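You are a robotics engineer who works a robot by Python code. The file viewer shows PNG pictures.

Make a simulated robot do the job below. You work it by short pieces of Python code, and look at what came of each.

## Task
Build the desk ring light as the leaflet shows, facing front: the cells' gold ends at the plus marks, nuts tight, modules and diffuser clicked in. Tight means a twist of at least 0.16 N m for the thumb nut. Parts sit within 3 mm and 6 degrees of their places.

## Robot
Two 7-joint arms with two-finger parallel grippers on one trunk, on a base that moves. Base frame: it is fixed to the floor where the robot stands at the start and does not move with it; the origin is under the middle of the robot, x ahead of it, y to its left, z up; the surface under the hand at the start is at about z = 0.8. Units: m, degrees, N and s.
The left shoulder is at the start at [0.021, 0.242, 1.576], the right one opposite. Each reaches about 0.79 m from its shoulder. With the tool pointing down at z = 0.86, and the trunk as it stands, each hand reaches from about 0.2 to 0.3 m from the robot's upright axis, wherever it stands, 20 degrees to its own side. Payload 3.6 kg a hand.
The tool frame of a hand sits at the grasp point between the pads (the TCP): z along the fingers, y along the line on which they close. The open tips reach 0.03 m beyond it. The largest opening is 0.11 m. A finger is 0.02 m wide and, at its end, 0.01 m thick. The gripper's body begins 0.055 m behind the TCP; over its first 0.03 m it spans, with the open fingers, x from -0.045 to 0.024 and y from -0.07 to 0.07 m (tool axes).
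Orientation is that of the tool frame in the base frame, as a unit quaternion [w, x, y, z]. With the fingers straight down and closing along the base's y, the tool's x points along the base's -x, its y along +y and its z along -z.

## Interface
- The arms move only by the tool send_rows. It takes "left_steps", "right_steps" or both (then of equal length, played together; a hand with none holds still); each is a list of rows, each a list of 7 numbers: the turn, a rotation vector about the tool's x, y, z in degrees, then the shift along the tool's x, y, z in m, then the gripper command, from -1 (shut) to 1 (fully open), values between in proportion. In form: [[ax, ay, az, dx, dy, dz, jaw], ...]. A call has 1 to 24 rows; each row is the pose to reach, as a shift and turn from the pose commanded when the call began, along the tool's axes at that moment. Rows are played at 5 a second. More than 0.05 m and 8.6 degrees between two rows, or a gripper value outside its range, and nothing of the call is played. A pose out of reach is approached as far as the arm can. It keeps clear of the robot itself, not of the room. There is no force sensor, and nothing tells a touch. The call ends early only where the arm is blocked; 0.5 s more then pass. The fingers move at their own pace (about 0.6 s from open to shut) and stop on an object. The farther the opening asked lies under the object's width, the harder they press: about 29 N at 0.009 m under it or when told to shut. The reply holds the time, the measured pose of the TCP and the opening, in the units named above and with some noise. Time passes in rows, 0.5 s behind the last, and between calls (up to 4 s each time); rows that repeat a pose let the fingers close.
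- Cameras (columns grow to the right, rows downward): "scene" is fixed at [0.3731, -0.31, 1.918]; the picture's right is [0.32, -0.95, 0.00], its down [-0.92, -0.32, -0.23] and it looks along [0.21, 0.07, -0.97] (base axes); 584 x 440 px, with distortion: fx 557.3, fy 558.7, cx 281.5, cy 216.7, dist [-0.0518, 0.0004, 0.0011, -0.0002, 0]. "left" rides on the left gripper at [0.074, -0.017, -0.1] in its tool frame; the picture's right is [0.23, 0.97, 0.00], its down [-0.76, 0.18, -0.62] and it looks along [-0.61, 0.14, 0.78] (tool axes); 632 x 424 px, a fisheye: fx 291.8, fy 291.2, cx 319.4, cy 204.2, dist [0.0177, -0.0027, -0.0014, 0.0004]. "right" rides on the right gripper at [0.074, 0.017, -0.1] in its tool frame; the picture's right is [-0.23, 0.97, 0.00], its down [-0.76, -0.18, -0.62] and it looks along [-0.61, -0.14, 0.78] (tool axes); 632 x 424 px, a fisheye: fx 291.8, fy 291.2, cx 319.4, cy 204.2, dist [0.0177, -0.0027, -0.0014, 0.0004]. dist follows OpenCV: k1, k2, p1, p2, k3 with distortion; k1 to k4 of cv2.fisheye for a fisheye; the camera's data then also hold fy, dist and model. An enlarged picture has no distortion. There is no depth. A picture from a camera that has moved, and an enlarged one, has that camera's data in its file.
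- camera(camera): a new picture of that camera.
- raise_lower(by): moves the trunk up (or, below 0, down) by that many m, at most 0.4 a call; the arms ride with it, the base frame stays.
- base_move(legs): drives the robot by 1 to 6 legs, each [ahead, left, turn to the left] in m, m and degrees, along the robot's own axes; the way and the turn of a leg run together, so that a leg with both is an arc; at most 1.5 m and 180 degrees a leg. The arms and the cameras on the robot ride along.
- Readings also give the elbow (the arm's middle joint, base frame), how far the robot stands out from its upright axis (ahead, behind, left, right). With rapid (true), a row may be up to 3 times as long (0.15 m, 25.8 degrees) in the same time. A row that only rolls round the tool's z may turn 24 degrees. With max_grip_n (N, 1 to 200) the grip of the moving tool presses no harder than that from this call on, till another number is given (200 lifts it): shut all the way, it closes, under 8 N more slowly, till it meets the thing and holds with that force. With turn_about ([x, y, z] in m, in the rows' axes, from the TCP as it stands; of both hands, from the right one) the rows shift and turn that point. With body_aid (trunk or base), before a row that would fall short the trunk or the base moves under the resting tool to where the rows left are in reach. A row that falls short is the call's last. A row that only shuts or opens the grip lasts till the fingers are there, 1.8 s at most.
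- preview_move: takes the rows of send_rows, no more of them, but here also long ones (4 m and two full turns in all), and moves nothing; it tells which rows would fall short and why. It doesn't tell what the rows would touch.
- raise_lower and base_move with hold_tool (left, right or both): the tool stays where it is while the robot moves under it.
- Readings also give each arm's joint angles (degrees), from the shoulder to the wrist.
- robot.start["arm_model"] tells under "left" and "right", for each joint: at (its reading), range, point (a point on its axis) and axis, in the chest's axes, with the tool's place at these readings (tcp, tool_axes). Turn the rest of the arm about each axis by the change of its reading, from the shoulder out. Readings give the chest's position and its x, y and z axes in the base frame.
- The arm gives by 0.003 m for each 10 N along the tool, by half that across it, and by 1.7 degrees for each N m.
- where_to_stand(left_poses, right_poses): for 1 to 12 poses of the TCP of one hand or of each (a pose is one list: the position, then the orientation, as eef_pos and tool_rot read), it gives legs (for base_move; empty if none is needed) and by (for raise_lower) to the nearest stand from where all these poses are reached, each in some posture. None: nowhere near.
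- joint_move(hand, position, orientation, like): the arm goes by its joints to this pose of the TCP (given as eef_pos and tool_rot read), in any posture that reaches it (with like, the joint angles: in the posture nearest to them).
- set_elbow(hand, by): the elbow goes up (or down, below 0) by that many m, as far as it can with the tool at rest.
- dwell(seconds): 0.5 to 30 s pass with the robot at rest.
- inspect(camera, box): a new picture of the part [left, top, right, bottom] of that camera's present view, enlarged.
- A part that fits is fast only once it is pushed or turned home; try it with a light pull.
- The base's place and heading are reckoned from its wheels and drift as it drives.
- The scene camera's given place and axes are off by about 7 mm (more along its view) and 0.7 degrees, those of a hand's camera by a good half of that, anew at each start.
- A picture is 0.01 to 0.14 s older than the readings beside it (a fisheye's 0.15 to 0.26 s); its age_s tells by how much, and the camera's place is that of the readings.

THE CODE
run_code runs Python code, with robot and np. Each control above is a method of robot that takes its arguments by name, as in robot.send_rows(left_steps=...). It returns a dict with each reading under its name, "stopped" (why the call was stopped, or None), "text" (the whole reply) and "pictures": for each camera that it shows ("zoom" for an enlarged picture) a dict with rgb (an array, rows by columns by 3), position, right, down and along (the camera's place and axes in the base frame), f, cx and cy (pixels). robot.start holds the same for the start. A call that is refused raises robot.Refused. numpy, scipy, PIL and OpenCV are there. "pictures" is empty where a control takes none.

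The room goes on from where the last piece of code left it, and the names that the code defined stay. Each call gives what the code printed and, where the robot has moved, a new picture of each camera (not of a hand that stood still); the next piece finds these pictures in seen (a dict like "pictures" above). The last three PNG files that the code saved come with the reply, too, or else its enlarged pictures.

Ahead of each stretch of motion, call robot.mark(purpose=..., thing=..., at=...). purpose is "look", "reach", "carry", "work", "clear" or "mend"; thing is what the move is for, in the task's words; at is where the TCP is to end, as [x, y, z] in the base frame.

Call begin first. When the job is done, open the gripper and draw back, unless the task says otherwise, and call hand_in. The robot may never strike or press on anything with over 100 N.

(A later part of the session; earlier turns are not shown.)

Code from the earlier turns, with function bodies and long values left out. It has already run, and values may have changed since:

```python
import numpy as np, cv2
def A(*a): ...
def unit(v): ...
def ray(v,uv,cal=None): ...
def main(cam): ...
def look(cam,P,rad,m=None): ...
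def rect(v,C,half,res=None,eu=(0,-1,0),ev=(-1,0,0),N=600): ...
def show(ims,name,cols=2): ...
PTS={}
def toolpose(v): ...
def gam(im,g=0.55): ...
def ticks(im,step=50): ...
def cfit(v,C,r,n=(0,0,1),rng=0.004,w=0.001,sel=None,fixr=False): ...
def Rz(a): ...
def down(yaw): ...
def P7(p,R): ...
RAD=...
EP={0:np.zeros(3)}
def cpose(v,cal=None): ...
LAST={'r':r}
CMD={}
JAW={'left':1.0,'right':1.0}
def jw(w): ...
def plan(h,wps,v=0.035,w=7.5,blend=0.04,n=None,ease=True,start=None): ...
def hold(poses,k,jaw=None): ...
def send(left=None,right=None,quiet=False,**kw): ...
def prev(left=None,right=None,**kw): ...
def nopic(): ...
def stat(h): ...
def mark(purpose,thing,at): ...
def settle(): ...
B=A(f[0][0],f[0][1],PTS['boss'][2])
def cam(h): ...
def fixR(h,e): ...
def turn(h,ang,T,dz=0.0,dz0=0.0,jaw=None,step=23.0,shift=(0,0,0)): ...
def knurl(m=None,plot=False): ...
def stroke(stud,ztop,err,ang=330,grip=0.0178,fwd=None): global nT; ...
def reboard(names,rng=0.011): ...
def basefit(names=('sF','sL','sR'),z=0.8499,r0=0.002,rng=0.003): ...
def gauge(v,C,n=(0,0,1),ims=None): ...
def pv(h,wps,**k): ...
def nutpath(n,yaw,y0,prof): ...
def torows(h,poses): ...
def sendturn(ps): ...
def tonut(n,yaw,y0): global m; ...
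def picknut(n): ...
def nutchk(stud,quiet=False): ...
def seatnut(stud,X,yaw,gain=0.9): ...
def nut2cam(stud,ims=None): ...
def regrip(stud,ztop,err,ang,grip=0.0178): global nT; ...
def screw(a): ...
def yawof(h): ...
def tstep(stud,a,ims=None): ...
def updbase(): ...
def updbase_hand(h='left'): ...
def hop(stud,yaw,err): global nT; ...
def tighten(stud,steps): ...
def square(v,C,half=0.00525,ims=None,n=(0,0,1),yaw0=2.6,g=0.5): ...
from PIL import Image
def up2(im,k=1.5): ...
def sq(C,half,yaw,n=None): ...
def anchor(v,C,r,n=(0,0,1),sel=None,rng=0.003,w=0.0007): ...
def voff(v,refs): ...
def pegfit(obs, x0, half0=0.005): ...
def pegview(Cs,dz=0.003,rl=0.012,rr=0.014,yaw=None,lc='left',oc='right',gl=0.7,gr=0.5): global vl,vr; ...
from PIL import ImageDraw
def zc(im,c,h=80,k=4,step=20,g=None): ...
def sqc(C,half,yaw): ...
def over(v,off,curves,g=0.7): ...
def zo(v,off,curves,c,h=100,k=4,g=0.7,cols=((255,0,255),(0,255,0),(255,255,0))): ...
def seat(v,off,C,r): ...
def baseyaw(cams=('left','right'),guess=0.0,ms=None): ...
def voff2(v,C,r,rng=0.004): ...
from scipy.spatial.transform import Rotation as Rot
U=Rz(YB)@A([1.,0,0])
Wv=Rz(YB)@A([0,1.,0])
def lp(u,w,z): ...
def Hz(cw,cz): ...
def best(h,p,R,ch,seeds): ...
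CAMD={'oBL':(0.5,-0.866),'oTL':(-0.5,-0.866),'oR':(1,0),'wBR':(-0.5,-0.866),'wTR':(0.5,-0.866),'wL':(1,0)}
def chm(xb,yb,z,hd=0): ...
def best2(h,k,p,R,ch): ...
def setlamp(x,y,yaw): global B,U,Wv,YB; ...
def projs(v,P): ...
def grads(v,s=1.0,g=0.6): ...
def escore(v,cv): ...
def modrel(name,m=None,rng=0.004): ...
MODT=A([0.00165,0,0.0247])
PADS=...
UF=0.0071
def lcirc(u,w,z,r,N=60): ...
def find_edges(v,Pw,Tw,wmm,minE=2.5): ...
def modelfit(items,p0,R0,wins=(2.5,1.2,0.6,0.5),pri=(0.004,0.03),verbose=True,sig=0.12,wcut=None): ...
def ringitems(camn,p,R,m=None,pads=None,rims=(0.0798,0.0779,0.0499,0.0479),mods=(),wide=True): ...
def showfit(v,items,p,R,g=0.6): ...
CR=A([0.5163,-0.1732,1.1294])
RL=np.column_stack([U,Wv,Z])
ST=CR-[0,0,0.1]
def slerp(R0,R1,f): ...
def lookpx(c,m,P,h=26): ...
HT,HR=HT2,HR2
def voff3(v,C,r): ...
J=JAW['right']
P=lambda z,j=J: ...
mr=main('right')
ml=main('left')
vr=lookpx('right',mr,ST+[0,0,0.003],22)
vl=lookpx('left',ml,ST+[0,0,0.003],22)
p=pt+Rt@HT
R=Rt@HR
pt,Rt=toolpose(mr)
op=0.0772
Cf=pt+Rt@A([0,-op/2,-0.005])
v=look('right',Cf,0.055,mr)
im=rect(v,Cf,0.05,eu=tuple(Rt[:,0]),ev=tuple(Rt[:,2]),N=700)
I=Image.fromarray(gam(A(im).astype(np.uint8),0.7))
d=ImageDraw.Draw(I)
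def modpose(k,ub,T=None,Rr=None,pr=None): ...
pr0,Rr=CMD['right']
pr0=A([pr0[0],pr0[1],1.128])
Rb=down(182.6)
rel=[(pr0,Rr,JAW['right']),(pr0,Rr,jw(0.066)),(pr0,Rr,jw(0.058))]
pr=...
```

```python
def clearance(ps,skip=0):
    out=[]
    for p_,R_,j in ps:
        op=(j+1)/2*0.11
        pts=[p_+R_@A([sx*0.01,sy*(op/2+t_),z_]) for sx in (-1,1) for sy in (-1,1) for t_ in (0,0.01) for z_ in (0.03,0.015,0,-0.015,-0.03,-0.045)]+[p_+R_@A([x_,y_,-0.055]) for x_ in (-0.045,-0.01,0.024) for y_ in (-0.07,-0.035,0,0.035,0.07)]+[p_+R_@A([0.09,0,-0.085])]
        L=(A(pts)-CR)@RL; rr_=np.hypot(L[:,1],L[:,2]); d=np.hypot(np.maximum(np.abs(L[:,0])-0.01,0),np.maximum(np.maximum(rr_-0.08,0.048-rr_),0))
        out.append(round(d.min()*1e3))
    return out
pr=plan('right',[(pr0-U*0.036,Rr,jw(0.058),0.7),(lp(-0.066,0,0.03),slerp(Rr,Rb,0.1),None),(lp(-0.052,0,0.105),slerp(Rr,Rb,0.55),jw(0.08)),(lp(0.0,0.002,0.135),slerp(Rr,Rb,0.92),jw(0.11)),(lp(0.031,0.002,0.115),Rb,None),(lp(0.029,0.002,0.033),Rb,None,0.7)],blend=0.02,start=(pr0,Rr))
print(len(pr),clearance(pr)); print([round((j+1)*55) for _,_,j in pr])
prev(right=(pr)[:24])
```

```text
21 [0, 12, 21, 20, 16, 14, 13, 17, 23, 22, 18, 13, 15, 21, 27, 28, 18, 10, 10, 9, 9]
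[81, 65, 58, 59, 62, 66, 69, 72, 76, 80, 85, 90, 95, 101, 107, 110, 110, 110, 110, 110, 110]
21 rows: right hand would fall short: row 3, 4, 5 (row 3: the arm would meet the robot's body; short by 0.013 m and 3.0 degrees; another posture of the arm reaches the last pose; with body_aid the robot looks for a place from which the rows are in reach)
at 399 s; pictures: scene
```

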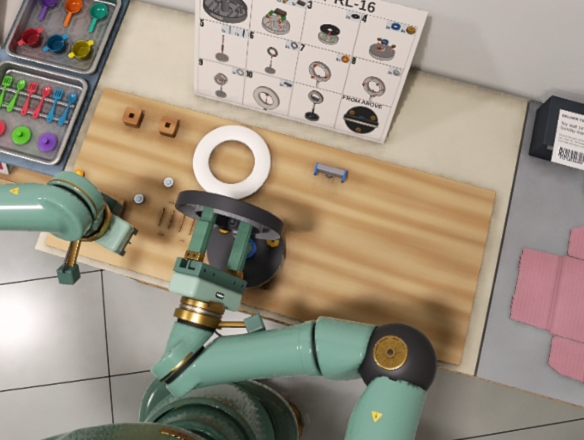

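```python
Lp=[list(P7(*modpose(k,-0.024))) for k in PADS]+[list(P7(lp(-0.075,0,0),Hz(0,-1))),list(P7(A([0.682,-0.084,0.848]),down(0))),list(P7(A([0.5595,0.2085,0.846]),down(0)))]
Rp=[list(P7(pr0-U*0.04,Rr)),list(P7(lp(0.021,0,0.03),Rb)),list(P7(lp(0.0,0,0.13),slerp(Rr,Rb,0.9)))]
Lp=[[float(x) for x in p] for p in Lp]; Rp=[[float(x) for x in p] for p in Rp]
for nm,kw in (('L mods',dict(left_poses=Lp[:6])),('L mods+diff',dict(left_poses=Lp[:7])),('L all',dict(left_poses=Lp)),('R',dict(right_poses=Rp)),('both',dict(left_poses=Lp[:7]+Lp[8:],right_poses=Rp))):
    print(nm,robot.where_to_stand(**kw)['text'][:300])
for i,k in enumerate(PADS): print(k,robot.where_to_stand(left_poses=[Lp[i]])['text'][:200])
```

```text
L mods legs: [[-0.075, -0.15, 0.0]]
by: 0.0
L mods+diff legs: [[-0.075, -0.15, 0.0]]
by: 0.0
L all legs: [[-0.075, 0.075, 0.0], [0.0, 0.0, -15.0]]
by: -0.2
R legs: [[0.0, 0.075, 0.0]]
by: 0.0
both legs: [[-0.075, 0.0, 0.0], [0.0, 0.0, 15.0]]
by: -0.2
oBL legs: []
by: 0.1
oTL legs: []
by: -0.1
oR legs: []
by: 0.1
wBR legs: []
by: 0.1
wTR legs: []
by: -0.1
wL legs: []
by: 0.1
at 402 s; pictures: scene
```

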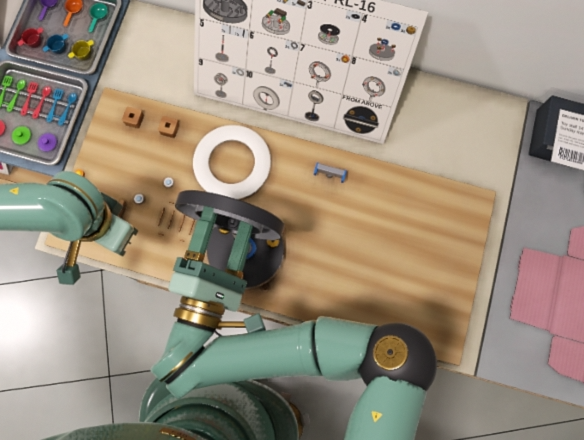

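```python
import re
def probe(h,wps,start=None):
    ps=plan(h,wps,v=0.04,w=8,blend=0.005,ease=False)
    return ps
def pvt(left=None,right=None):
    kw={}
    if left is not None: kw['left_steps']=torows('left',left)
    if right is not None: kw['right_steps']=torows('right',right)
    return robot.preview_move(**kw)['text']
pc0,Rr=CMD['right']; J=JAW['right']
for w_,z_ in [(0,0),(0,-0.055),(0,0.055),(0.06,0),(-0.06,0),(0,0.1)]:
    q=lp(-0.024,w_,z_)
    ps=[(pc0+(q-pc0)*f,Rr,J) for f in (0.33,0.66,1)]+[(q-U*0.005*k,Rr,J) for k in range(1,19)]
    t_=pvt(right=ps); print(w_,z_,t_[:170].replace('\n',' '))
```

```text
0 0 right hand would fall short: row 10, 11, 12, 13, 14, 15, 16, 17, 18, 19, 20, 21 (row 10: the arm would meet the robot's body; short by 0.003 m and 0.0 degrees; the last p
0 -0.055 right hand would fall short: row 13, 14, 15, 16, 17, 18, 19, 20, 21 (row 13: the arm would meet the robot's body; short by 0.008 m and 0.0 degrees; the last pose is in re
0 0.055 right hand would fall short: row 10, 11, 12, 13, 14, 15, 16, 17, 18, 19, 20, 21 (row 10: the arm would meet the robot's body; short by 0.004 m and 0.0 degrees; the last p
0.06 0 right hand would fall short: row 11, 12, 13, 14, 15, 16, 17, 18, 19, 20, 21 (row 11: the arm would meet the robot's body; short by 0.004 m and 0.0 degrees; the last pose 
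-0.06 0 right hand would fall short: row 13, 14, 15, 16, 17, 18, 19, 20, 21 (row 13: the arm would meet the robot's body; short by 0.005 m and 0.0 degrees; the last pose is in re
0 0.1 right hand would fall short: row 12, 13, 14, 15, 16, 17, 18, 19, 20, 21 (row 12: the arm would meet the robot's body; short by 0.006 m and 0.0 degrees; the last pose is i
at 405 s; pictures: scene
```

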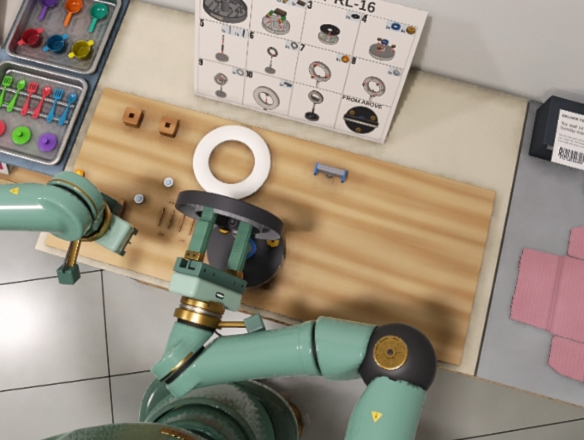

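```python
pc0,Rr=CMD['right']; pr0=A([pc0[0],pc0[1],1.1275])
mark('clear','ring head',list(pr0-U*0.035))
send(right=[(pr0,Rr,JAW['right']),(pr0,Rr,jw(0.068)),(pr0,Rr,jw(0.058))])
r0=LAST['r']
r=robot.base_move(legs=[[-0.035,-0.001,0]]); LAST['r']=r; print(r['text'][:900])
db=A(r['robot x, y, heading'])-A(r0['robot x, y, heading']); print(db)
for h in ('left','right'):
    p_,R_=CMD[h]; CMD[h]=(p_+[db[0],db[1],0],R_)
settle(); stat('left'); stat('right')
```

```text
right t 405.5 at [ 0.4932 -0.1737  1.128 ] err [ 1.4 -2.1  0.5] [ 0.16  0.26 -0.12] open 0.058 q [88.7, 5.8, -113.9, 117.7, 49.1, -145.3, 48.3] elb [0.3949, -0.4384, 1.2317]
t: 407.0
left_eef_pos: [0.417, 0.0199, 1.0179]
left_tool_rot: [0.001, 0.09, 0.996, 0.001]
left_opening: 0.0181
left_joint angles: [99.5, 48.7, -108.6, 115.8, 112.6, -89.6, 83.6]
left_elbow: [0.2802, 0.2644, 1.2847]
right_eef_pos: [0.4586, -0.1772, 1.1272]
right_tool_rot: [-0.364, 0.624, -0.342, 0.6]
right_opening: 0.058
right_joint angles: [88.7, 5.8, -113.9, 117.7, 49.1, -145.3, 48.3]
right_elbow: [0.3599, -0.4425, 1.2308]
trunk travel left (down, up): [-0.389, 0.374]
robot x, y, heading: [-0.001, -0.192, -0.2]
stands out: [0.488, 0.295, 0.528, 0.32]
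chest position: [0.0326, -0.1909, 1.2741]
chest axes: [[0.9967, -0.0062, -0.0806], [0.0062, 1.0, -0.0002], [0.0806, -0.0003, 0.9967]]
[-0.0378 -0.0052 -0.1   ]
left t 407.5 at [0.4143 0.0198 1.0196] err [ 2.1  5.  -0.4] [ 0.02 -0.27 -0.33] open 0.0181 q [99.5, 48.7, -108.6, 115.8, 112.6, -89.6, 83.6] elb [0.2802, 0.2644, 1.2847]
right t 407.5 at [ 0.4579 -0.1748  1.1277] err [3.9 1.9 0.2] [ 0.28  0.19 -0.15] open 0.058 q [88.7, 5.8, -113.9, 117.7, 49.1, -145.3, 48.3] elb [0.3599, -0.4425, 1.2308]
at 407 s; pictures: scene, right, left
```

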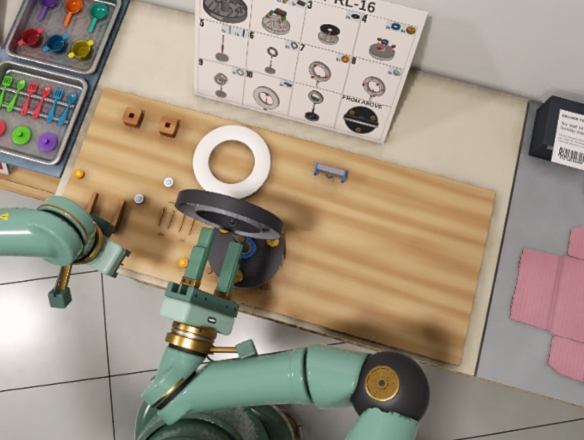

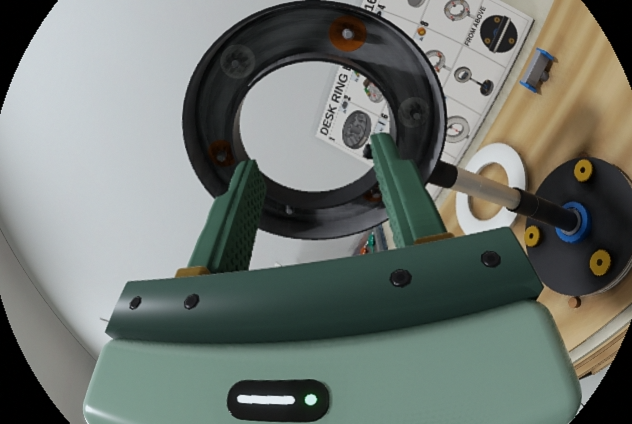

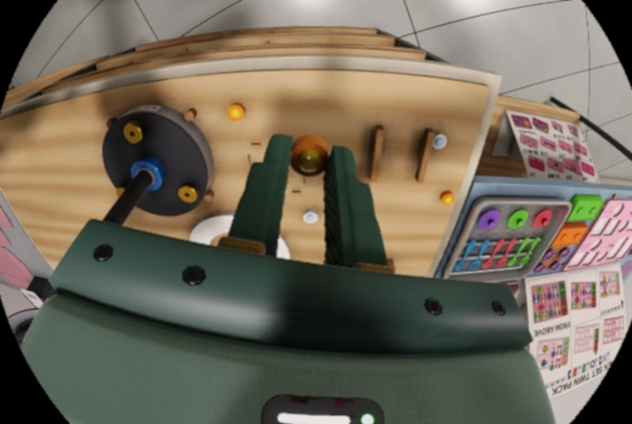

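```python
for h in ('left','right'):
    p_,R_=CMD[h]; CMD[h]=(p_+[0.0028,0.0040,0],Rz(-0.1)@R_)
ml=main('left'); mr=main('right')
for h,m,names in (('left',ml,['nF','nL','o3','w2','o2']),('right',mr,['nF','nR','nL'])):
    for n in names:
        try:
            v=lookpx(h,m,PTS[n],22); o=cfit(v,PTS[n],RAD[n],rng=0.005,w=0.0008); print(h,n,np.round((o[0]-PTS[n])*1e3,1),'r %.2f inl %.2f'%(o[1]*1e3,o[2]))
        except Exception as e: print(h,n,e)
it,vs=ringitems('right',CR,RL,mr)
p,R=modelfit(it,CR,RL); pt,Rt=toolpose(mr)
print('ring',np.round((p-CR)@RL*1e3,1),np.round(np.degrees(Rot.from_matrix(RL.T@R).as_rotvec()),2))
show([showfit(vs['wide'],it,p,R,0.5)],'z'); nopic()
```

```text
left nF [ 1.6 -0.3  0. ] r 3.37 inl 1.00
left nL [ 1.8 -0.6  0. ] r 3.35 inl 1.00
left o3 [ 1.5 -0.3  0. ] r 9.47 inl 0.97
left w2 [ 2.  -0.5  0. ] r 9.50 inl 0.97
left o2 [ 1.9 -0.5  0. ] r 9.44 inl 0.99
right nF [1.7 0.3 0. ] r 3.36 inl 1.00
right nR [1.4 0.7 0. ] r 3.37 inl 1.00
right nL [1.4 0.2 0. ] r 3.37 inl 1.00
oBL:26%/0.03 oTL:75%/0.06 oR:100%/0.03 wBR:100%/0.04 wTR:100%/0.07 wL:51%/0.01 r80:81%/-0.01 r78:77%/-0.02 r50:67%/-0.00 r48:75%/-0.08
ring [ 1.8  0.7 -1.2] [ 0.02 -0.08  0.24]
at 407 s; pictures: z.png, x.png
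```

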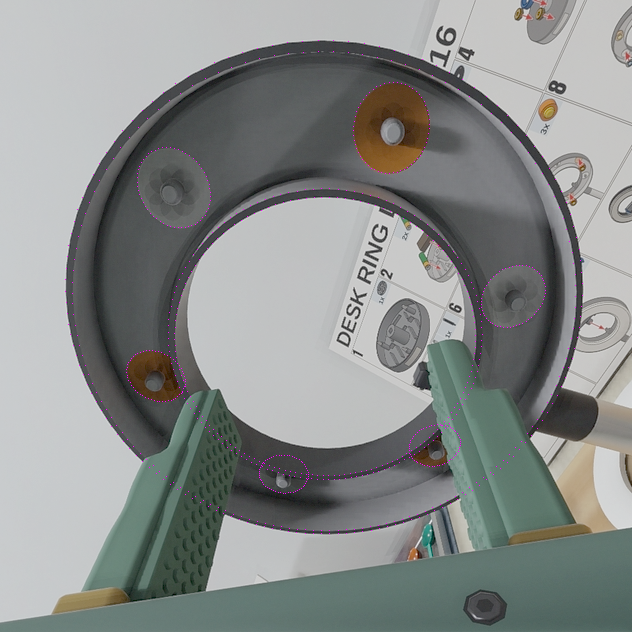

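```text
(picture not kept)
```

```python
def drift(d):
    global CR,ST,B
    d=A([d[0],d[1],0.]); 
    for k in PTS:
        if k!='fing': PTS[k]=PTS[k]+d
    CR=CR+d; ST=ST+d; B=B+d; EP[0]=EP[0]+A([d[0],d[1],0])
drift((0.0016,0))
v=look('scene',PTS['o2'],0.016); print((cfit(v,PTS['o2'],0.0095,rng=0.005,w=0.0008)[0]-PTS['o2'])*1e3)
pr0,Rr=CMD['right']; print((pr0-CR)@RL*1e3)
pr=plan('right',[(lp(-0.066,0,0.03),slerp(Rr,Rb,0.1),None),(lp(-0.052,0,0.105),slerp(Rr,Rb,0.55),jw(0.08)),(lp(0.0,0.002,0.132),slerp(Rr,Rb,0.92),jw(0.11)),(lp(0.031,0.002,0.115),Rb,None),(lp(0.029,0.002,0.033),Rb,None,0.7)],blend=0.02)
print(len(pr),clearance(pr)); print(pvt(right=pr)[:400])
pm,Rm=modpose('oBL',-0.022); pl0,Rl=CMD['left']
pl=plan('left',[(lp(-0.075,0.11,-0.075),slerp(Rl,Rm,0.7),None),(pm-U*0.008+Wv*0.01,Rm,None),(pm,Rm,None,0.5)],blend=0.02)
print(len(pl),clearance(pl))
k=8; plb=[(pl0,Rl,JAW['left'])]*k+pl; n=max(len(plb),len(pr)); print(n)
print(pvt(hold(plb,n-len(plb)),hold(pr,n-len(pr)))[:400]); nopic()
```

```text
[-0.0106 -0.0233  0.    ]
[-61.016    3.2368  -1.9   ]
19 [21, 21, 18, 14, 13, 15, 21, 23, 19, 14, 13, 19, 23, 27, 18, 10, 10, 9, 9]
every row is in reach
15 [74, 72, 73, 77, 79, 82, 86, 80, 67, 53, 38, 27, 24, 18, 15]
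23
every row is in reach
at 407 s; pictures: scene, x.png
```

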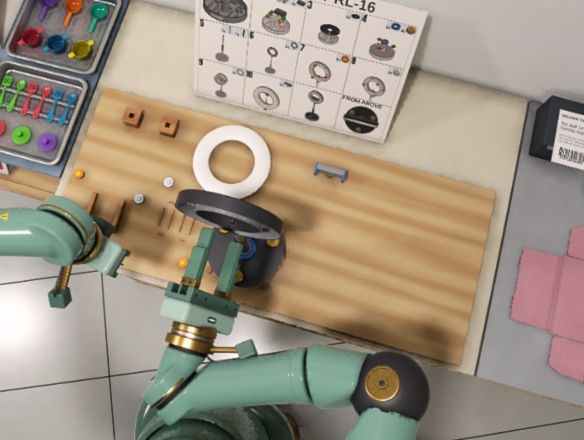

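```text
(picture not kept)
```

```python
mark('carry','orange module',pm)
send(hold(plb,n-len(plb)),hold(pr,n-len(pr))); settle()
ml=main('left'); mr=main('right')
it,vs=ringitems('left',CR,RL,ml)
p,R=modelfit(it,CR,RL); pt,Rt=toolpose(ml)
print('ring',np.round((p-CR)@RL*1e3,1),np.round(np.degrees(Rot.from_matrix(RL.T@R).as_rotvec()),2))
vb=look('right',lp(0.01,0,0.0),0.08,mr)
show([showfit(vs['wide'],it,p,R,0.5),gam(vb['rgb'],0.6)],'z'); nopic()
```

```text
left t 412.5 at [ 0.46   -0.1437  1.0747] err [-1.7  0.9 -0.7] [ 0.03 -0.21 -0.23] open 0.0181 q [77.2, 16.5, -115.1, 118.4, 35.3, -146.2, 136.7] elb [0.3421, 0.1103, 1.1743]
right t 412.5 at [ 0.5484 -0.1735  1.1621] err [ 1.6 -3.6 -0.3] [ 0.2   0.4  -0.36] open 0.1095 q [105.7, -3.6, -94.6, 50.0, 139.8, -113.9, -91.6] elb [0.3571, -0.3845, 1.331]
oBL:48%/0.04 oTL:6%/-0.15 oR:61%/0.10 wBR:83%/-0.02 wL:73%/0.02 r80:59%/-0.03 r78:54%/-0.03 r50:20%/0.02 r48:24%/-0.14
ring [ 0.3  0.2 -1. ] [-0.01  0.06  0.12]
at 413 s; pictures: scene, right, left, z.png, x.png
```

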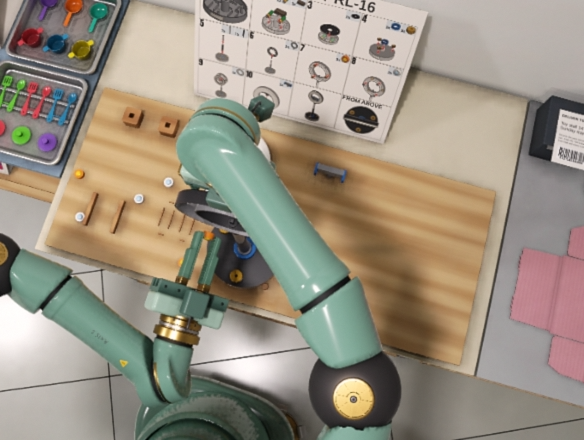

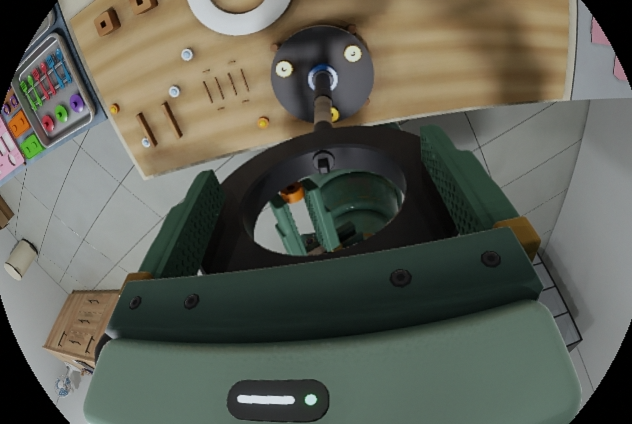

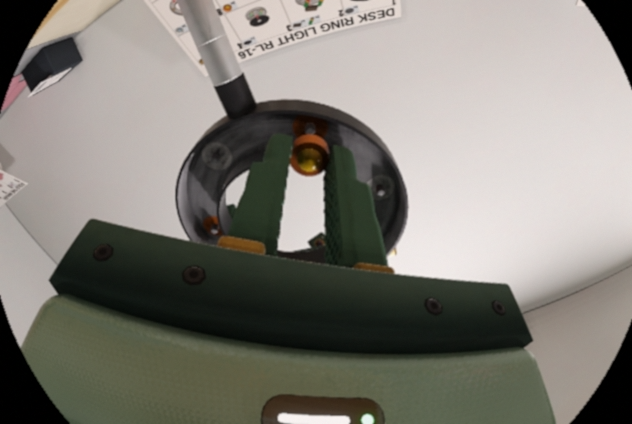

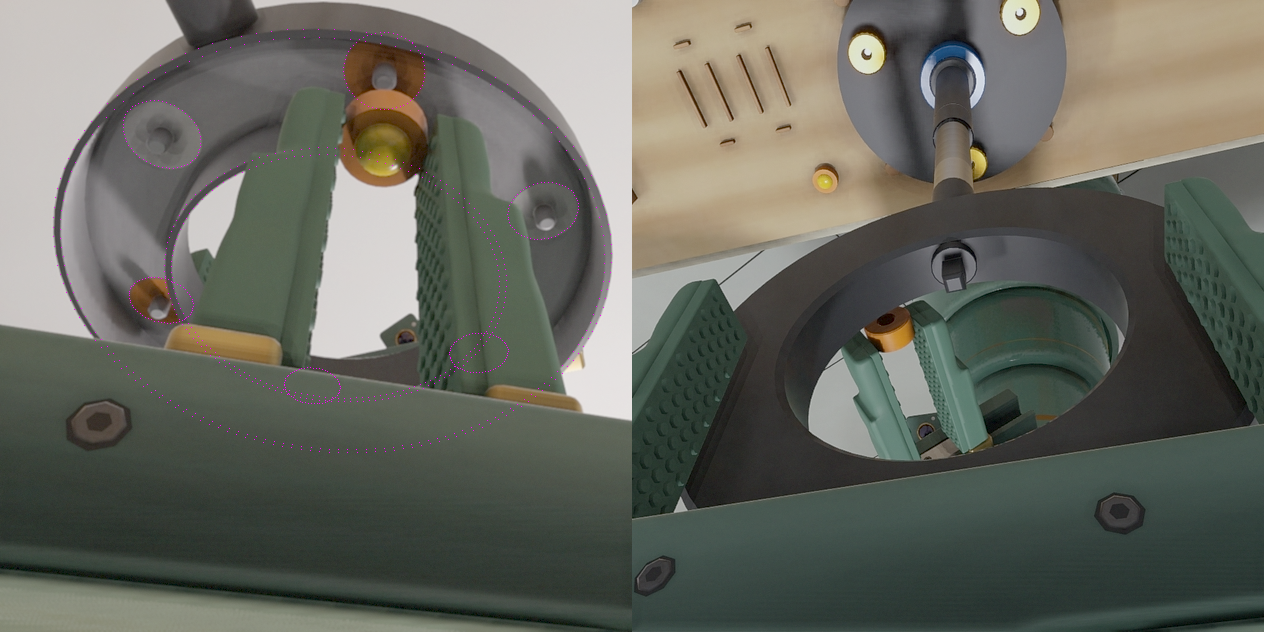

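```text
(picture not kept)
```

```python
def backrel(p0=None,R0=None,m=None,verbose=True):
    """pose of the right tool in the ring's frame"""
    m=main('right') if m is None else m; p0=CR if p0 is None else p0; R0=RL if R0 is None else R0
    v=look('right',p0+R0@A([0.01,0,-0.01]),0.08,m)
    it=[('o',v,*lcirc(0.01,0,0,0.0798,144),5),('i',v,*lcirc(0.01,0,0,0.0479,144),5),('f',v,*lcirc(-0.0098,0,0,0.0479,144),1.3)]
    p,R=modelfit(it,p0,R0,wins=(4,2.5,1.2,0.6,0.5),pri=(0.004,0.02),verbose=verbose); pt,Rt=toolpose(m)
    t=R.T@(pt-p); Rr=R.T@Rt; op=LAST['r']['right_opening']
    gaps=[(t+Rr@A([-0.01,sy*(op/2+0.005),z_]))[0]-0.01 for sy in (-1,1) for z_ in (0.03,-0.02)]
    print('ring by right',np.round((p-CR)@RL*1e3,1),np.round(np.degrees(Rot.from_matrix(RL.T@R).as_rotvec()),2),'tool in ring',np.round(t*1e3,1),'gaps Ltip Ltop Rtip Rtop',np.round(A(gaps)*1e3,1))
    return t,Rr,showfit(v,it,p,R)
def modintool(m,T0=None,verbose=True):
    T0=MODT if T0 is None else T0
    pt,Rt=toolpose(m); v=look('left',pt+Rt@T0,0.016,m); F=np.column_stack([Rt[:,2],Rt[:,0],Rt[:,1]])
    top=lcirc(0,0,0,0.00948,72); bot=lcirc(0.0082,0,0,0.00948,72); s=bot[0][:,1]>0.004
    it=[('top',v,*top,3),('bot',v,bot[0][s],bot[1][s],1.3)]
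    p,R=modelfit(it,pt+Rt@T0,F,wins=(1.2,0.6,0.4),pri=(0.0004,0.01),verbose=verbose,sig=0.08)
    T=Rt.T@(p-pt); tilt=np.degrees(Rt.T@R[:,0])[:2]
    if verbose: print('module in tool',np.round(T*1e3,2),'tilt',np.round(tilt,1))
    return T,v,it,p,R
t_,Rr_,imb=backrel(m=mr)
T,vm,itm,pm_,Rm_=modintool(ml)
b=R.T@(pt+Rt@(MODT+[0,0,0.0082])-p)-A([UF,*PADS['oBL']]); print('module bottom - seat (u,w,z)',np.round(b*1e3,2))
vh=look('right',pt+Rt@(MODT+[0,0,0.0082]),0.016,mr)
show([imb,showfit(vm,itm,pm_,Rm_),gam(vh['rgb'],0.6)],'z',3); nopic()
```

```text
o:38%/0.06 i:47%/-0.11 f:15%/-0.03
ring by right [-0.3  0.2 -0.9] [-0.   -0.43 -0.02] tool in ring [31.  -2.  33.3] gaps Ltip Ltop Rtip Rtop [10.9 11.6 10.2 10.9]
top:81%/0.00 bot:96%/-0.01
module in tool [ 2.17 -0.12 24.11] tilt [ 1.  -0.2]
module bottom - seat (u,w,z) [-31.06   0.65   0.16]
at 413 s; pictures: z.png, x.png
```

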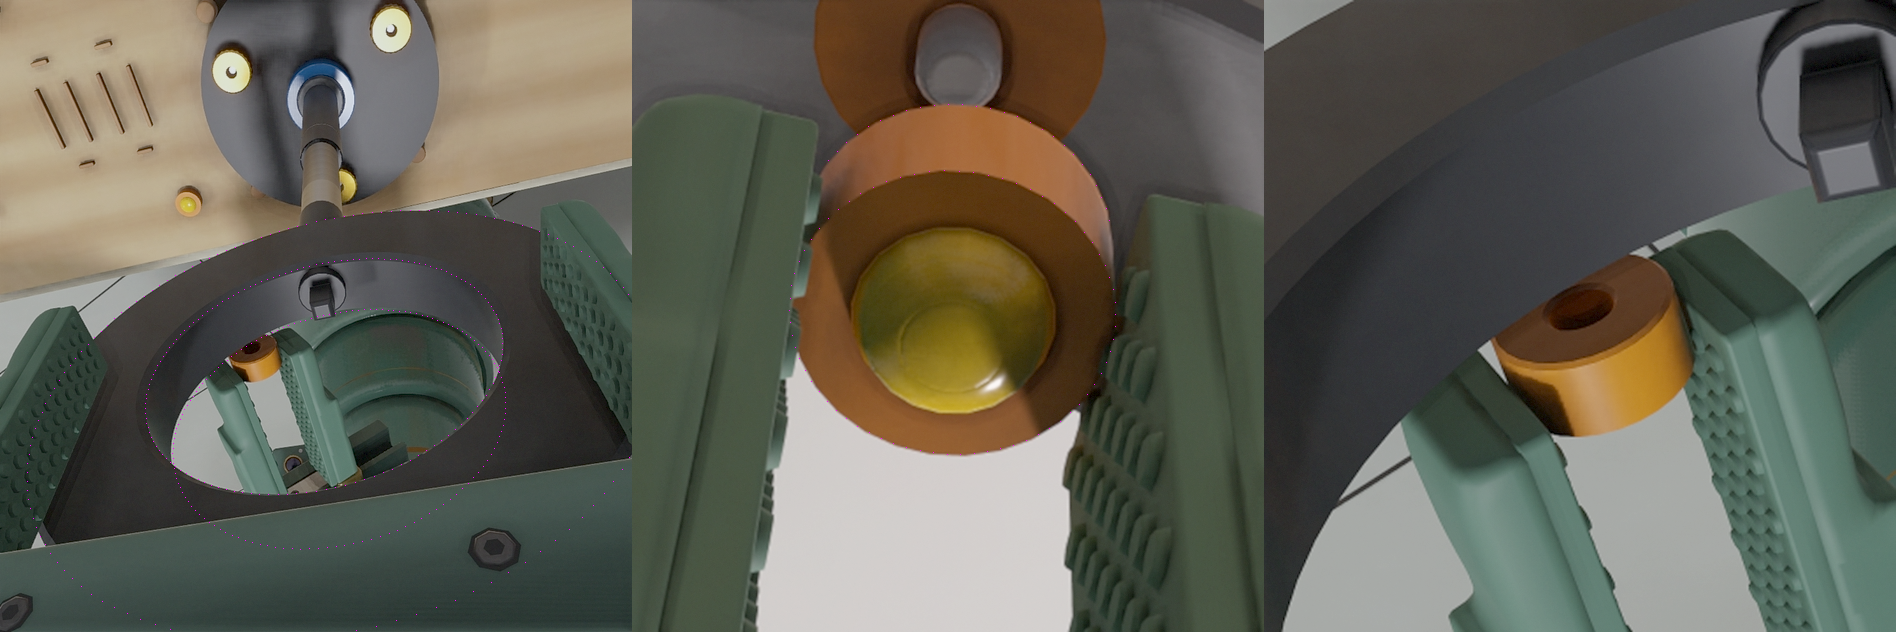

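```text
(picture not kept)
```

```python
pL,RLr=p.copy(),R.copy()   # ring as the left camera sees it
v=look('right',CR+RL@A([0.01,0,-0.01]),0.08,mr); v3=look('right',CR+RL@A([0,0.01,-0.048]),0.035,mr)
it=[('o',v,*lcirc(0.01,0,0,0.0799,144),5),('i',v,*lcirc(0.01,0,0,0.0479,144),5),('f',v,*lcirc(-0.0098,0,0,0.0479,144),1.3),('i3',v3,*lcirc(0.01,0,0,0.0479,288),1.3),('f3',v3,*lcirc(-0.0098,0,0,0.0479,288),1.3)]
pR,RR=modelfit(it,CR,RLr,wins=(3,1.2,0.6,0.5),pri=(0.004,0.002)); print(np.round((pR-CR)@RL*1e3,2),np.round(np.degrees(Rot.from_matrix(RL.T@RR).as_rotvec()),2))
# hole centre seen by the right camera
uvh=A([1579-1264,307.]); 
o_,d_=ray(vh,uvh); oL=RR.T@(o_-pR); dL=RR.T@d_
ptl,Rtl=toolpose(ml); cl=cpose(ml)[0]
for T in ([0.00165,0,0.0248],[0.00217,-0.00012,0.0241]):
    bl_=RLr.T@(ptl+Rtl@(A(T)+[0,0,0.0082])-pL); w_=bl_-oL; e=w_-dL*(w_@dL); print(T,'miss of right ray (u,w,z) mm',np.round(e*1e3,2),dL)
Pm=pR+RR@(RLr.T@(ptl+Rtl@(A([0.00217,-0.00012,0.0241])+[0,0,0.0082])-pL))
show([showfit(v3,it[3:],pR,RR),showfit(vh,[(0,0,lcirc(0,0,0,0.0033)[0]),(0,0,lcirc(0,0,0,0.0095)[0]),(0,0,lcirc(-0.0082,0,0,0.0095)[0])],Pm,RR)],'z'); nopic()
```

```text
o:5%/0.36 i:74%/0.03 f:11%/0.19 i3:21%/-0.05 f3:9%/0.02
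[-0.48  0.17 -0.73] [-0.01  0.14  0.15]
[0.00165, 0, 0.0248] miss of right ray (u,w,z) mm [-1.58 -0.35  0.97] [-0.5448  0.2375 -0.8042]
[0.00217, -0.00012, 0.0241] miss of right ray (u,w,z) mm [-1.82 -0.39  1.12] [-0.5448  0.2375 -0.8042]
at 413 s; pictures: z.png, x.png
```

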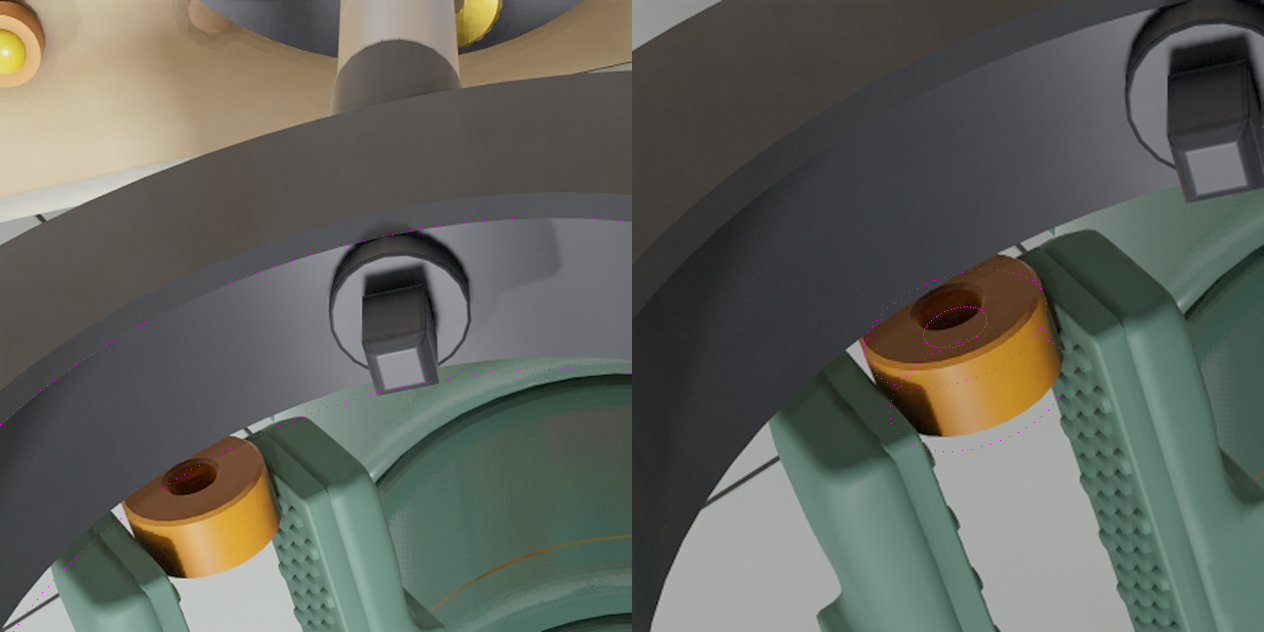

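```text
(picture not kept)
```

```python
def backitems(p0,R0,m):
    v=look('right',p0+R0@A([0.01,0,-0.01]),0.08,m); v3=look('right',p0+R0@A([0,0.0,-0.055]),0.04,m)
    def arc(c,f): s=f(c[0]); return c[0][s],c[1][s]
    lo=lambda P:P[:,2]<-0.015; 
    it=[('o',v,*arc(lcirc(0.01,0,0,0.0799,200),lambda P:P[:,2]<-0.03),6),('iT',v,*arc(lcirc(0.01,0,0,0.0479,144),lambda P:P[:,2]>0.025),6),('f',v,*arc(lcirc(-0.0098,0,0,0.0479,144),lo),6),('i',v,*arc(lcirc(0.01,0,0,0.0479,144),lambda P:P[:,2]<0.025),0.7),
        ('o3',v3,*arc(lcirc(0.01,0,0,0.0799,300),lo),1.3),('i3',v3,*arc(lcirc(0.01,0,0,0.0479,200),lo),0.7),('j3',v3,*arc(lcirc(UF,0,0,0.0479,200),lo),0.7),('f3',v3,*arc(lcirc(-0.0098,0,0,0.0479,200),lo),1.3)]
    return it,v,v3
it,v,v3=backitems(CR,RLr,mr)
pR,RR=modelfit(it,CR,RLr,wins=(4,2.5,1.2,0.6,0.4),pri=(0.004,0.003)); print(np.round((pR-CR)@RL*1e3,2),np.round(np.degrees(Rot.from_matrix(RL.T@RR).as_rotvec()),2))
oL=RR.T@(o_-pR); dL=RR.T@d_
for T in ([0.00165,0,0.0248],[0.00217,-0.00012,0.0241]):
    bl_=RLr.T@(ptl+Rtl@(A(T)+[0,0,0.0082])-pL); w_=bl_-oL; e=w_-dL*(w_@dL); print(T,'miss of right ray (u,w,z) mm',np.round(e*1e3,2))
Pm=pR+RR@(RLr.T@(ptl+Rtl@(A([0.00217,-0.00012,0.0241])+[0,0,0.0082])-pL))
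show([showfit(v,it[:4],pR,RR),showfit(v3,it[4:],pR,RR),showfit(vh,[(0,0,lcirc(0,0,0,0.0033)[0]),(0,0,lcirc(0,0,0,0.0095)[0]),(0,0,lcirc(-0.0082,0,0,0.0095)[0])],Pm,RR)],'z',3); nopic()
```

```text
o:89%/0.06 iT:70%/-0.07 f:45%/-0.03 i:44%/-0.21 o3:39%/-0.01 i3:2%/-0.33 f3:29%/-0.10
[-0.33  0.2  -0.93] [-0.03 -0.41  0.01]
[0.00165, 0, 0.0248] miss of right ray (u,w,z) mm [-0.84 -0.27  0.5 ]
[0.00217, -0.00012, 0.0241] miss of right ray (u,w,z) mm [-1.08 -0.31  0.65]
at 413 s; pictures: z.png, x.png
```

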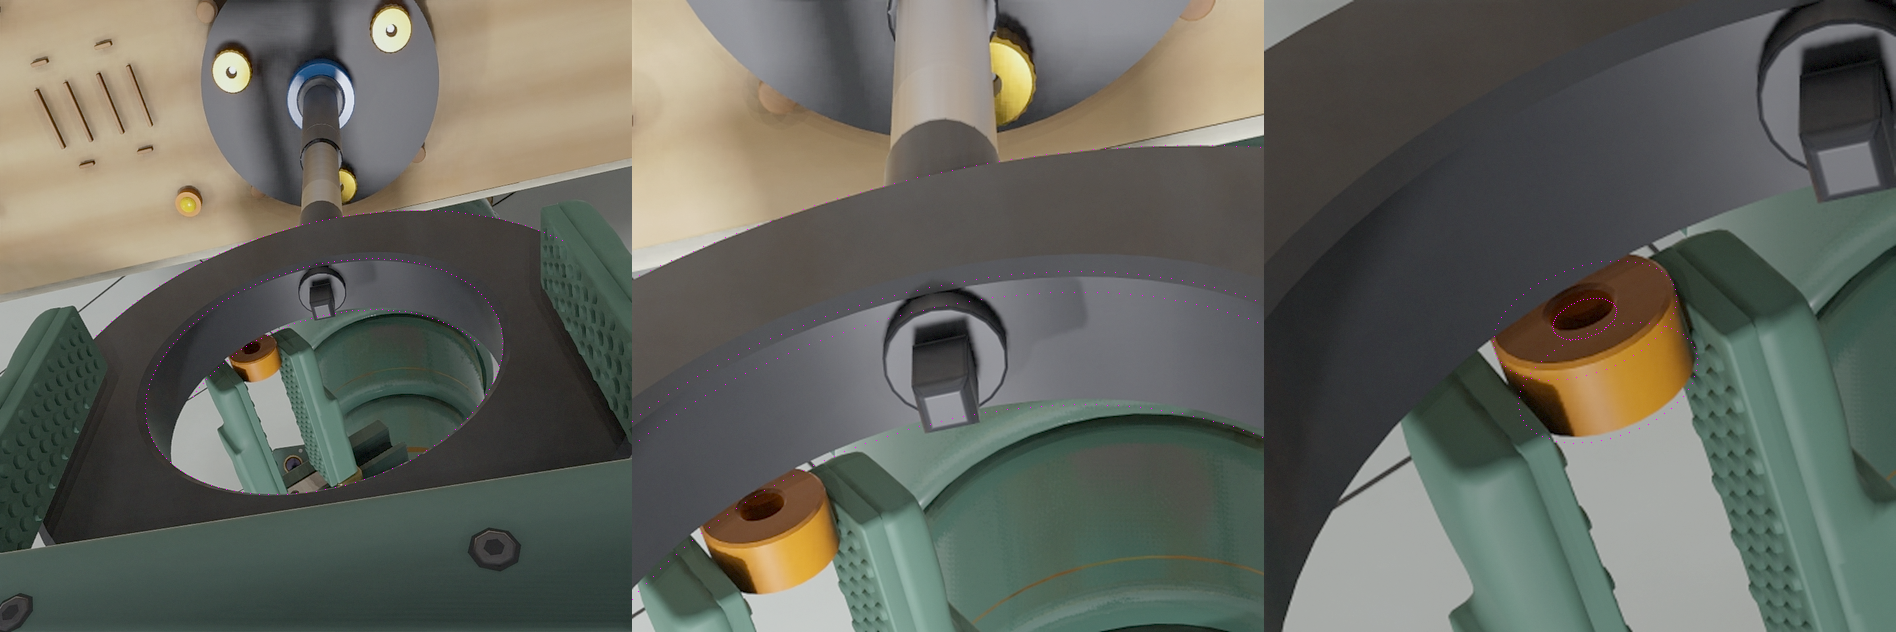

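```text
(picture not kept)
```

```python
MODT=A([0.00185,-0.00005,0.02455]); RING=[pL.copy(),RLr.copy()]; DONE=[]
def rvd(R): return np.degrees(Rot.from_matrix(R).as_rotvec())
def modstate(k,pads=None,g=0.5,wins=(2.5,1.2,0.6,0.5),held_=True):
    global ml,IMS
    ml=main('left'); p0,R0=RING
    pads=[x for x in PADS if x!=k or not held_] if pads is None else pads
    it,vs=ringitems('left',p0,R0,ml,pads=pads,mods=DONE)
    p,R=modelfit(it,p0,R0,wins=wins); RING[0],RING[1]=p,R; pt,Rt=toolpose(ml)
    print('ring',np.round((p-CR)@RL*1e3,1),np.round(rvd(RL.T@R),2))
    IMS=[showfit(vs['wide'],it,p,R,g)]
    if not held_: return p,R
    T,vm,itm,pm_,Rm_=modintool(ml); IMS.append(showfit(vm,itm,pm_,Rm_,g))
    b=R.T@(pt+Rt@(MODT+[0,0,0.0082])-p)-A([UF,*PADS[k]]); tl=np.degrees(R.T@Rt[:,2])[1:]
    print('bottom - seat (u,w,z)',np.round(b*1e3,2),'axis tilt (w,z)',np.round(tl,2))
    return b
b=RLr.T@(ptl+Rtl@(MODT+[0,0,0.0082])-pL)-A([UF,*PADS['oBL']]); print(b*1e3)
pl0,Rl=CMD['left']; pr0,Rr=CMD['right']
dl=RL@A([-0.0095-b[0],-b[1]*0.8,-b[2]*0.8]); dr=RL@A([-0.0094,0.002,-0.0026])
fs=(0.25,0.55,0.85,1)
mark('carry','orange module',list(pl0+dl))
send([(pl0+dl*f,Rl,JAW['left']) for f in fs],[(pr0+dr*f,Rz(0.35*f)@Rr,JAW['right']) for f in fs]); settle()
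b=modstate('oBL'); t_,Rr_,imb=backrel(*RING)
show(IMS+[imb],'z',3); nopic()
```

```text
[-31.2061   0.7027  -0.0421]
left t 414.0 at [ 0.4818 -0.143   1.0741] err [-1.5  1.1 -1.3] [ 0.02 -0.21 -0.31] open 0.0181 q [80.8, 16.1, -117.0, 115.1, 34.1, -139.6, 135.6] elb [0.3436, 0.1083, 1.1894]
right t 414.0 at [ 0.5378 -0.1716  1.1597] err [ 0.5 -3.2 -0.1] [ 0.22  0.26 -0.19] open 0.1095 q [105.8, -1.9, -94.7, 54.8, 139.4, -112.8, -89.6] elb [0.3532, -0.3957, 1.332]
oR:16%/-0.12 wBR:93%/0.01 wL:68%/-0.00 r80:52%/-0.02 r78:44%/0.04 r50:20%/0.01 r48:22%/-0.14
ring [-1.4 -0.3 -1. ] [ 0.17 -0.54 -0.08]
top:80%/-0.00 bot:74%/-0.02
module in tool [ 2.26 -0.15 23.9 ] tilt [ 0.7 -0.1]
bottom - seat (u,w,z) [-8.31  0.92 -0.41] axis tilt (w,z) [-0.2  -0.34]
o:37%/0.05 i:45%/-0.11 f:2%/0.37
ring by right [-2.   0.9 -1. ] [ 0.16 -0.99  0.07] tool in ring [22.5 -0.  31. ] gaps Ltip Ltop Rtip Rtop [1.7 2.8 1.9 3.1]
at 415 s; pictures: scene, right, left, z.png, x.png
```

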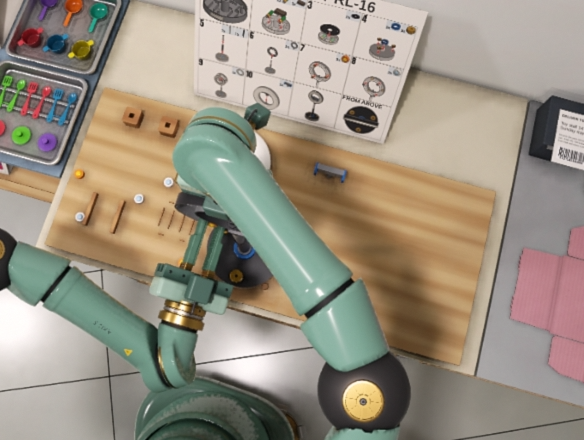

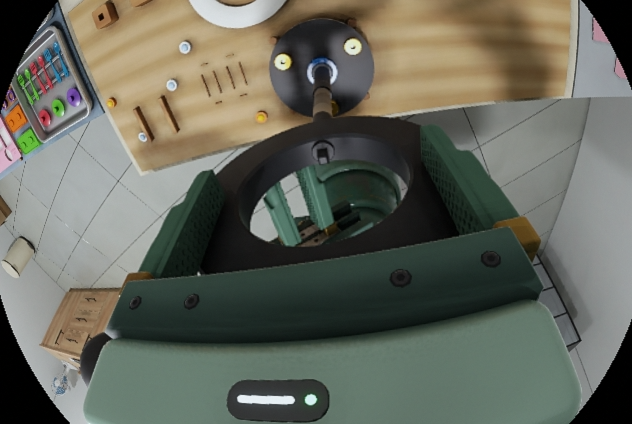

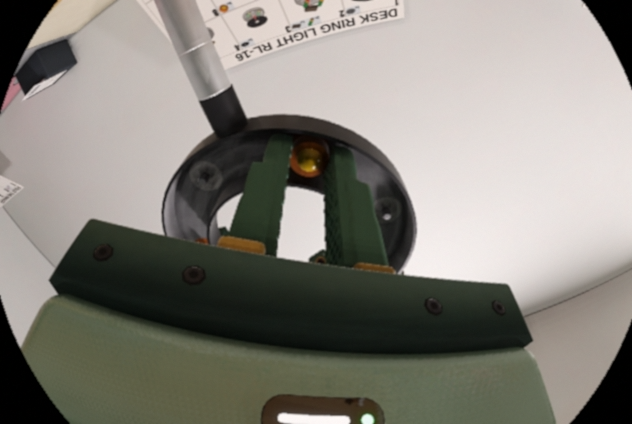

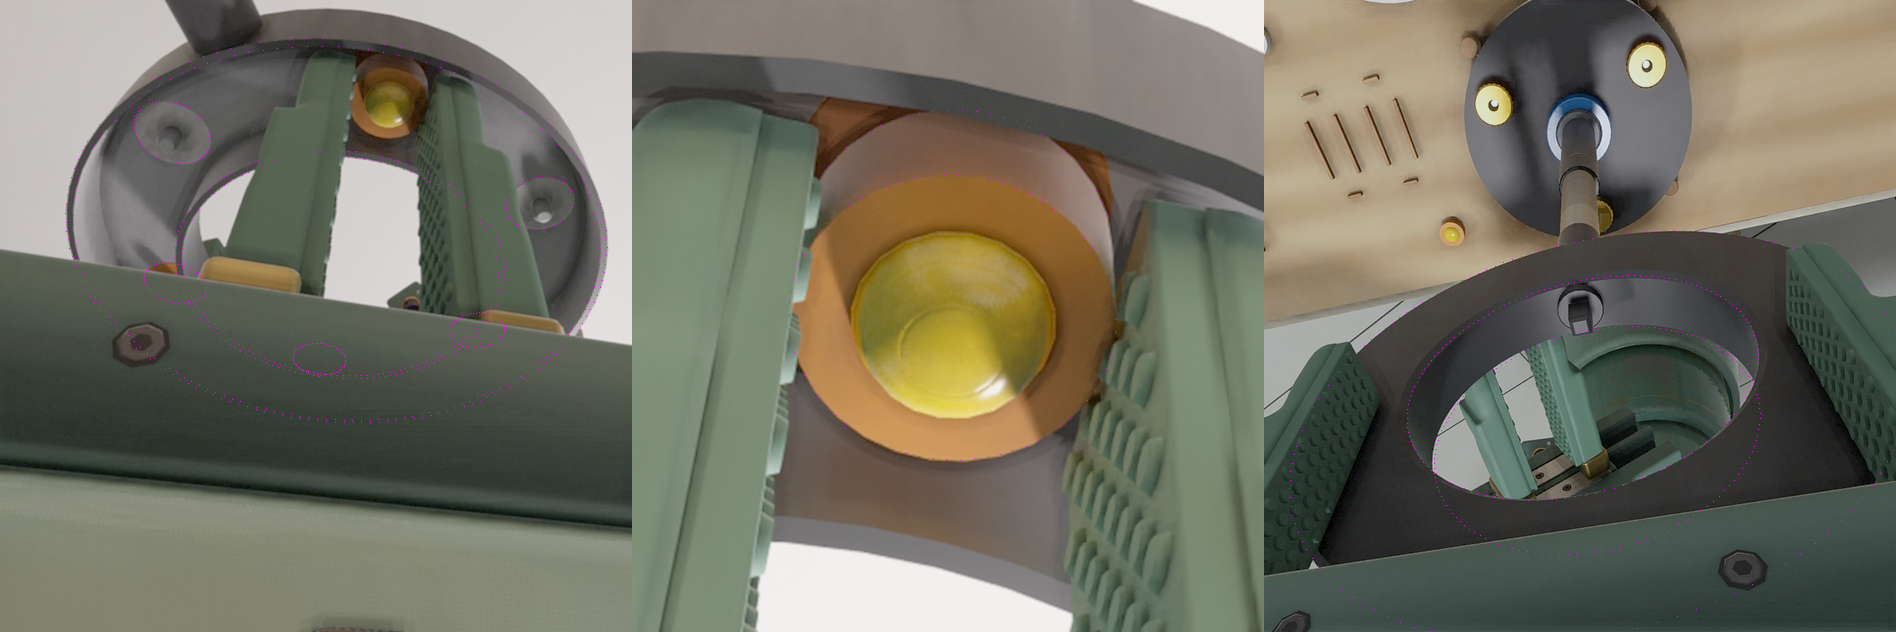

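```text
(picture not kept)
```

```python
MODT=A([0.0022,-0.00012,0.0240])
def lmove(d,n=2,jaw=None,R=None):
    p0,R0=CMD['left']; J=JAW['left'] if jaw is None else jaw; R1=R0 if R is None else R
    send([(p0+RL@(A(d)*1e-3)*(k+1)/n,slerp(R0,R1,(k+1)/n),J) for k in range(n)]); settle()
lmove((0.8,-1.1,0.7)); b=modstate('oBL'); show(IMS,'z'); nopic()
```

```text
left t 415.2 at [ 0.4823 -0.1449  1.0761] err [-1.9  0.3 -0. ] [-0.03 -0.28 -0.24] open 0.0181 q [80.8, 15.8, -116.8, 114.9, 34.2, -139.5, 135.3] elb [0.3479, 0.1081, 1.1871]
oR:20%/-0.10 wBR:90%/-0.01 wL:75%/0.00 r80:52%/-0.01 r78:45%/0.02 r50:20%/0.01 r48:22%/-0.17
ring [-1.8 -0.6  0.4] [ 0.03 -0.63  0.  ]
top:81%/0.01 bot:100%/-0.02
module in tool [ 2.35 -0.16 23.74] tilt [ 0.8 -0.2]
bottom - seat (u,w,z) [-8.05 -0.7   0.08] axis tilt (w,z) [-0.26 -0.35]
at 416 s; pictures: scene, z.png, x.png
```

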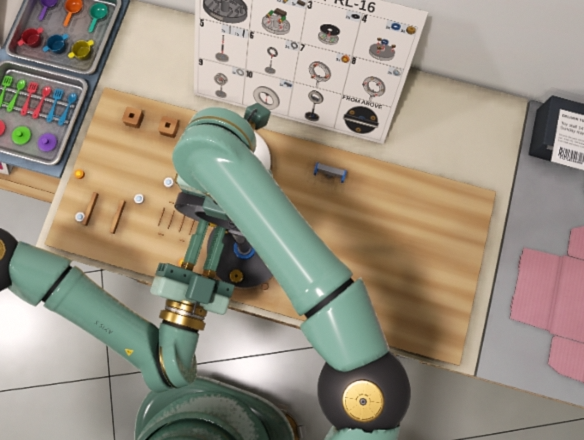

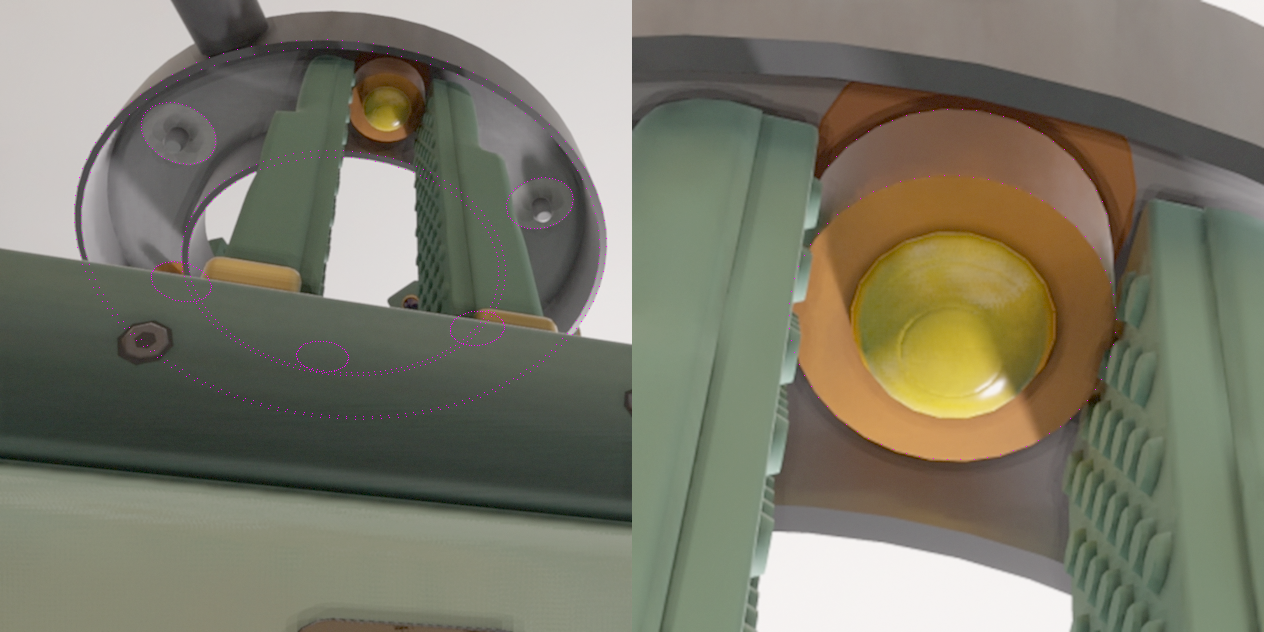

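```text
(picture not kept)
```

```python
mark('work','orange module',list(CMD['left'][0]+U*0.008))
p0,R0=CMD['left']; J=JAW['left']
send([(p0+RL@A(d)*1e-3,R0,J) for d in ((0.3,0.5,0),(0.8,0.5,0),(2.5,0.5,0),(4.5,0.5,0))]); settle()
b=modstate('oBL'); show(IMS,'z'); nopic()
```

```text
left t 416.8 at [ 0.4878 -0.1439  1.0742] err [-0.8  0.6 -1.9] [-0.01 -0.24 -0.15] open 0.0181 q [82.3, 15.3, -118.1, 114.1, 35.0, -138.5, 136.3] elb [0.3497, 0.1071, 1.1958]
oTL:5%/-0.15 oR:13%/-0.15 wBR:91%/0.00 wL:73%/0.01 r80:51%/-0.01 r78:42%/0.02 r50:18%/0.00 r48:20%/-0.15
ring [-1.2 -0.5 -1. ] [ 0.16 -0.56  0.03]
top:81%/0.00 bot:44%/0.00
module in tool [ 2.13 -0.12 24.13] tilt [ 0.5 -0. ]
bottom - seat (u,w,z) [-3.04 -0.18 -0.56] axis tilt (w,z) [-0.2  -0.34]
at 417 s; pictures: scene, left, z.png, x.png
```

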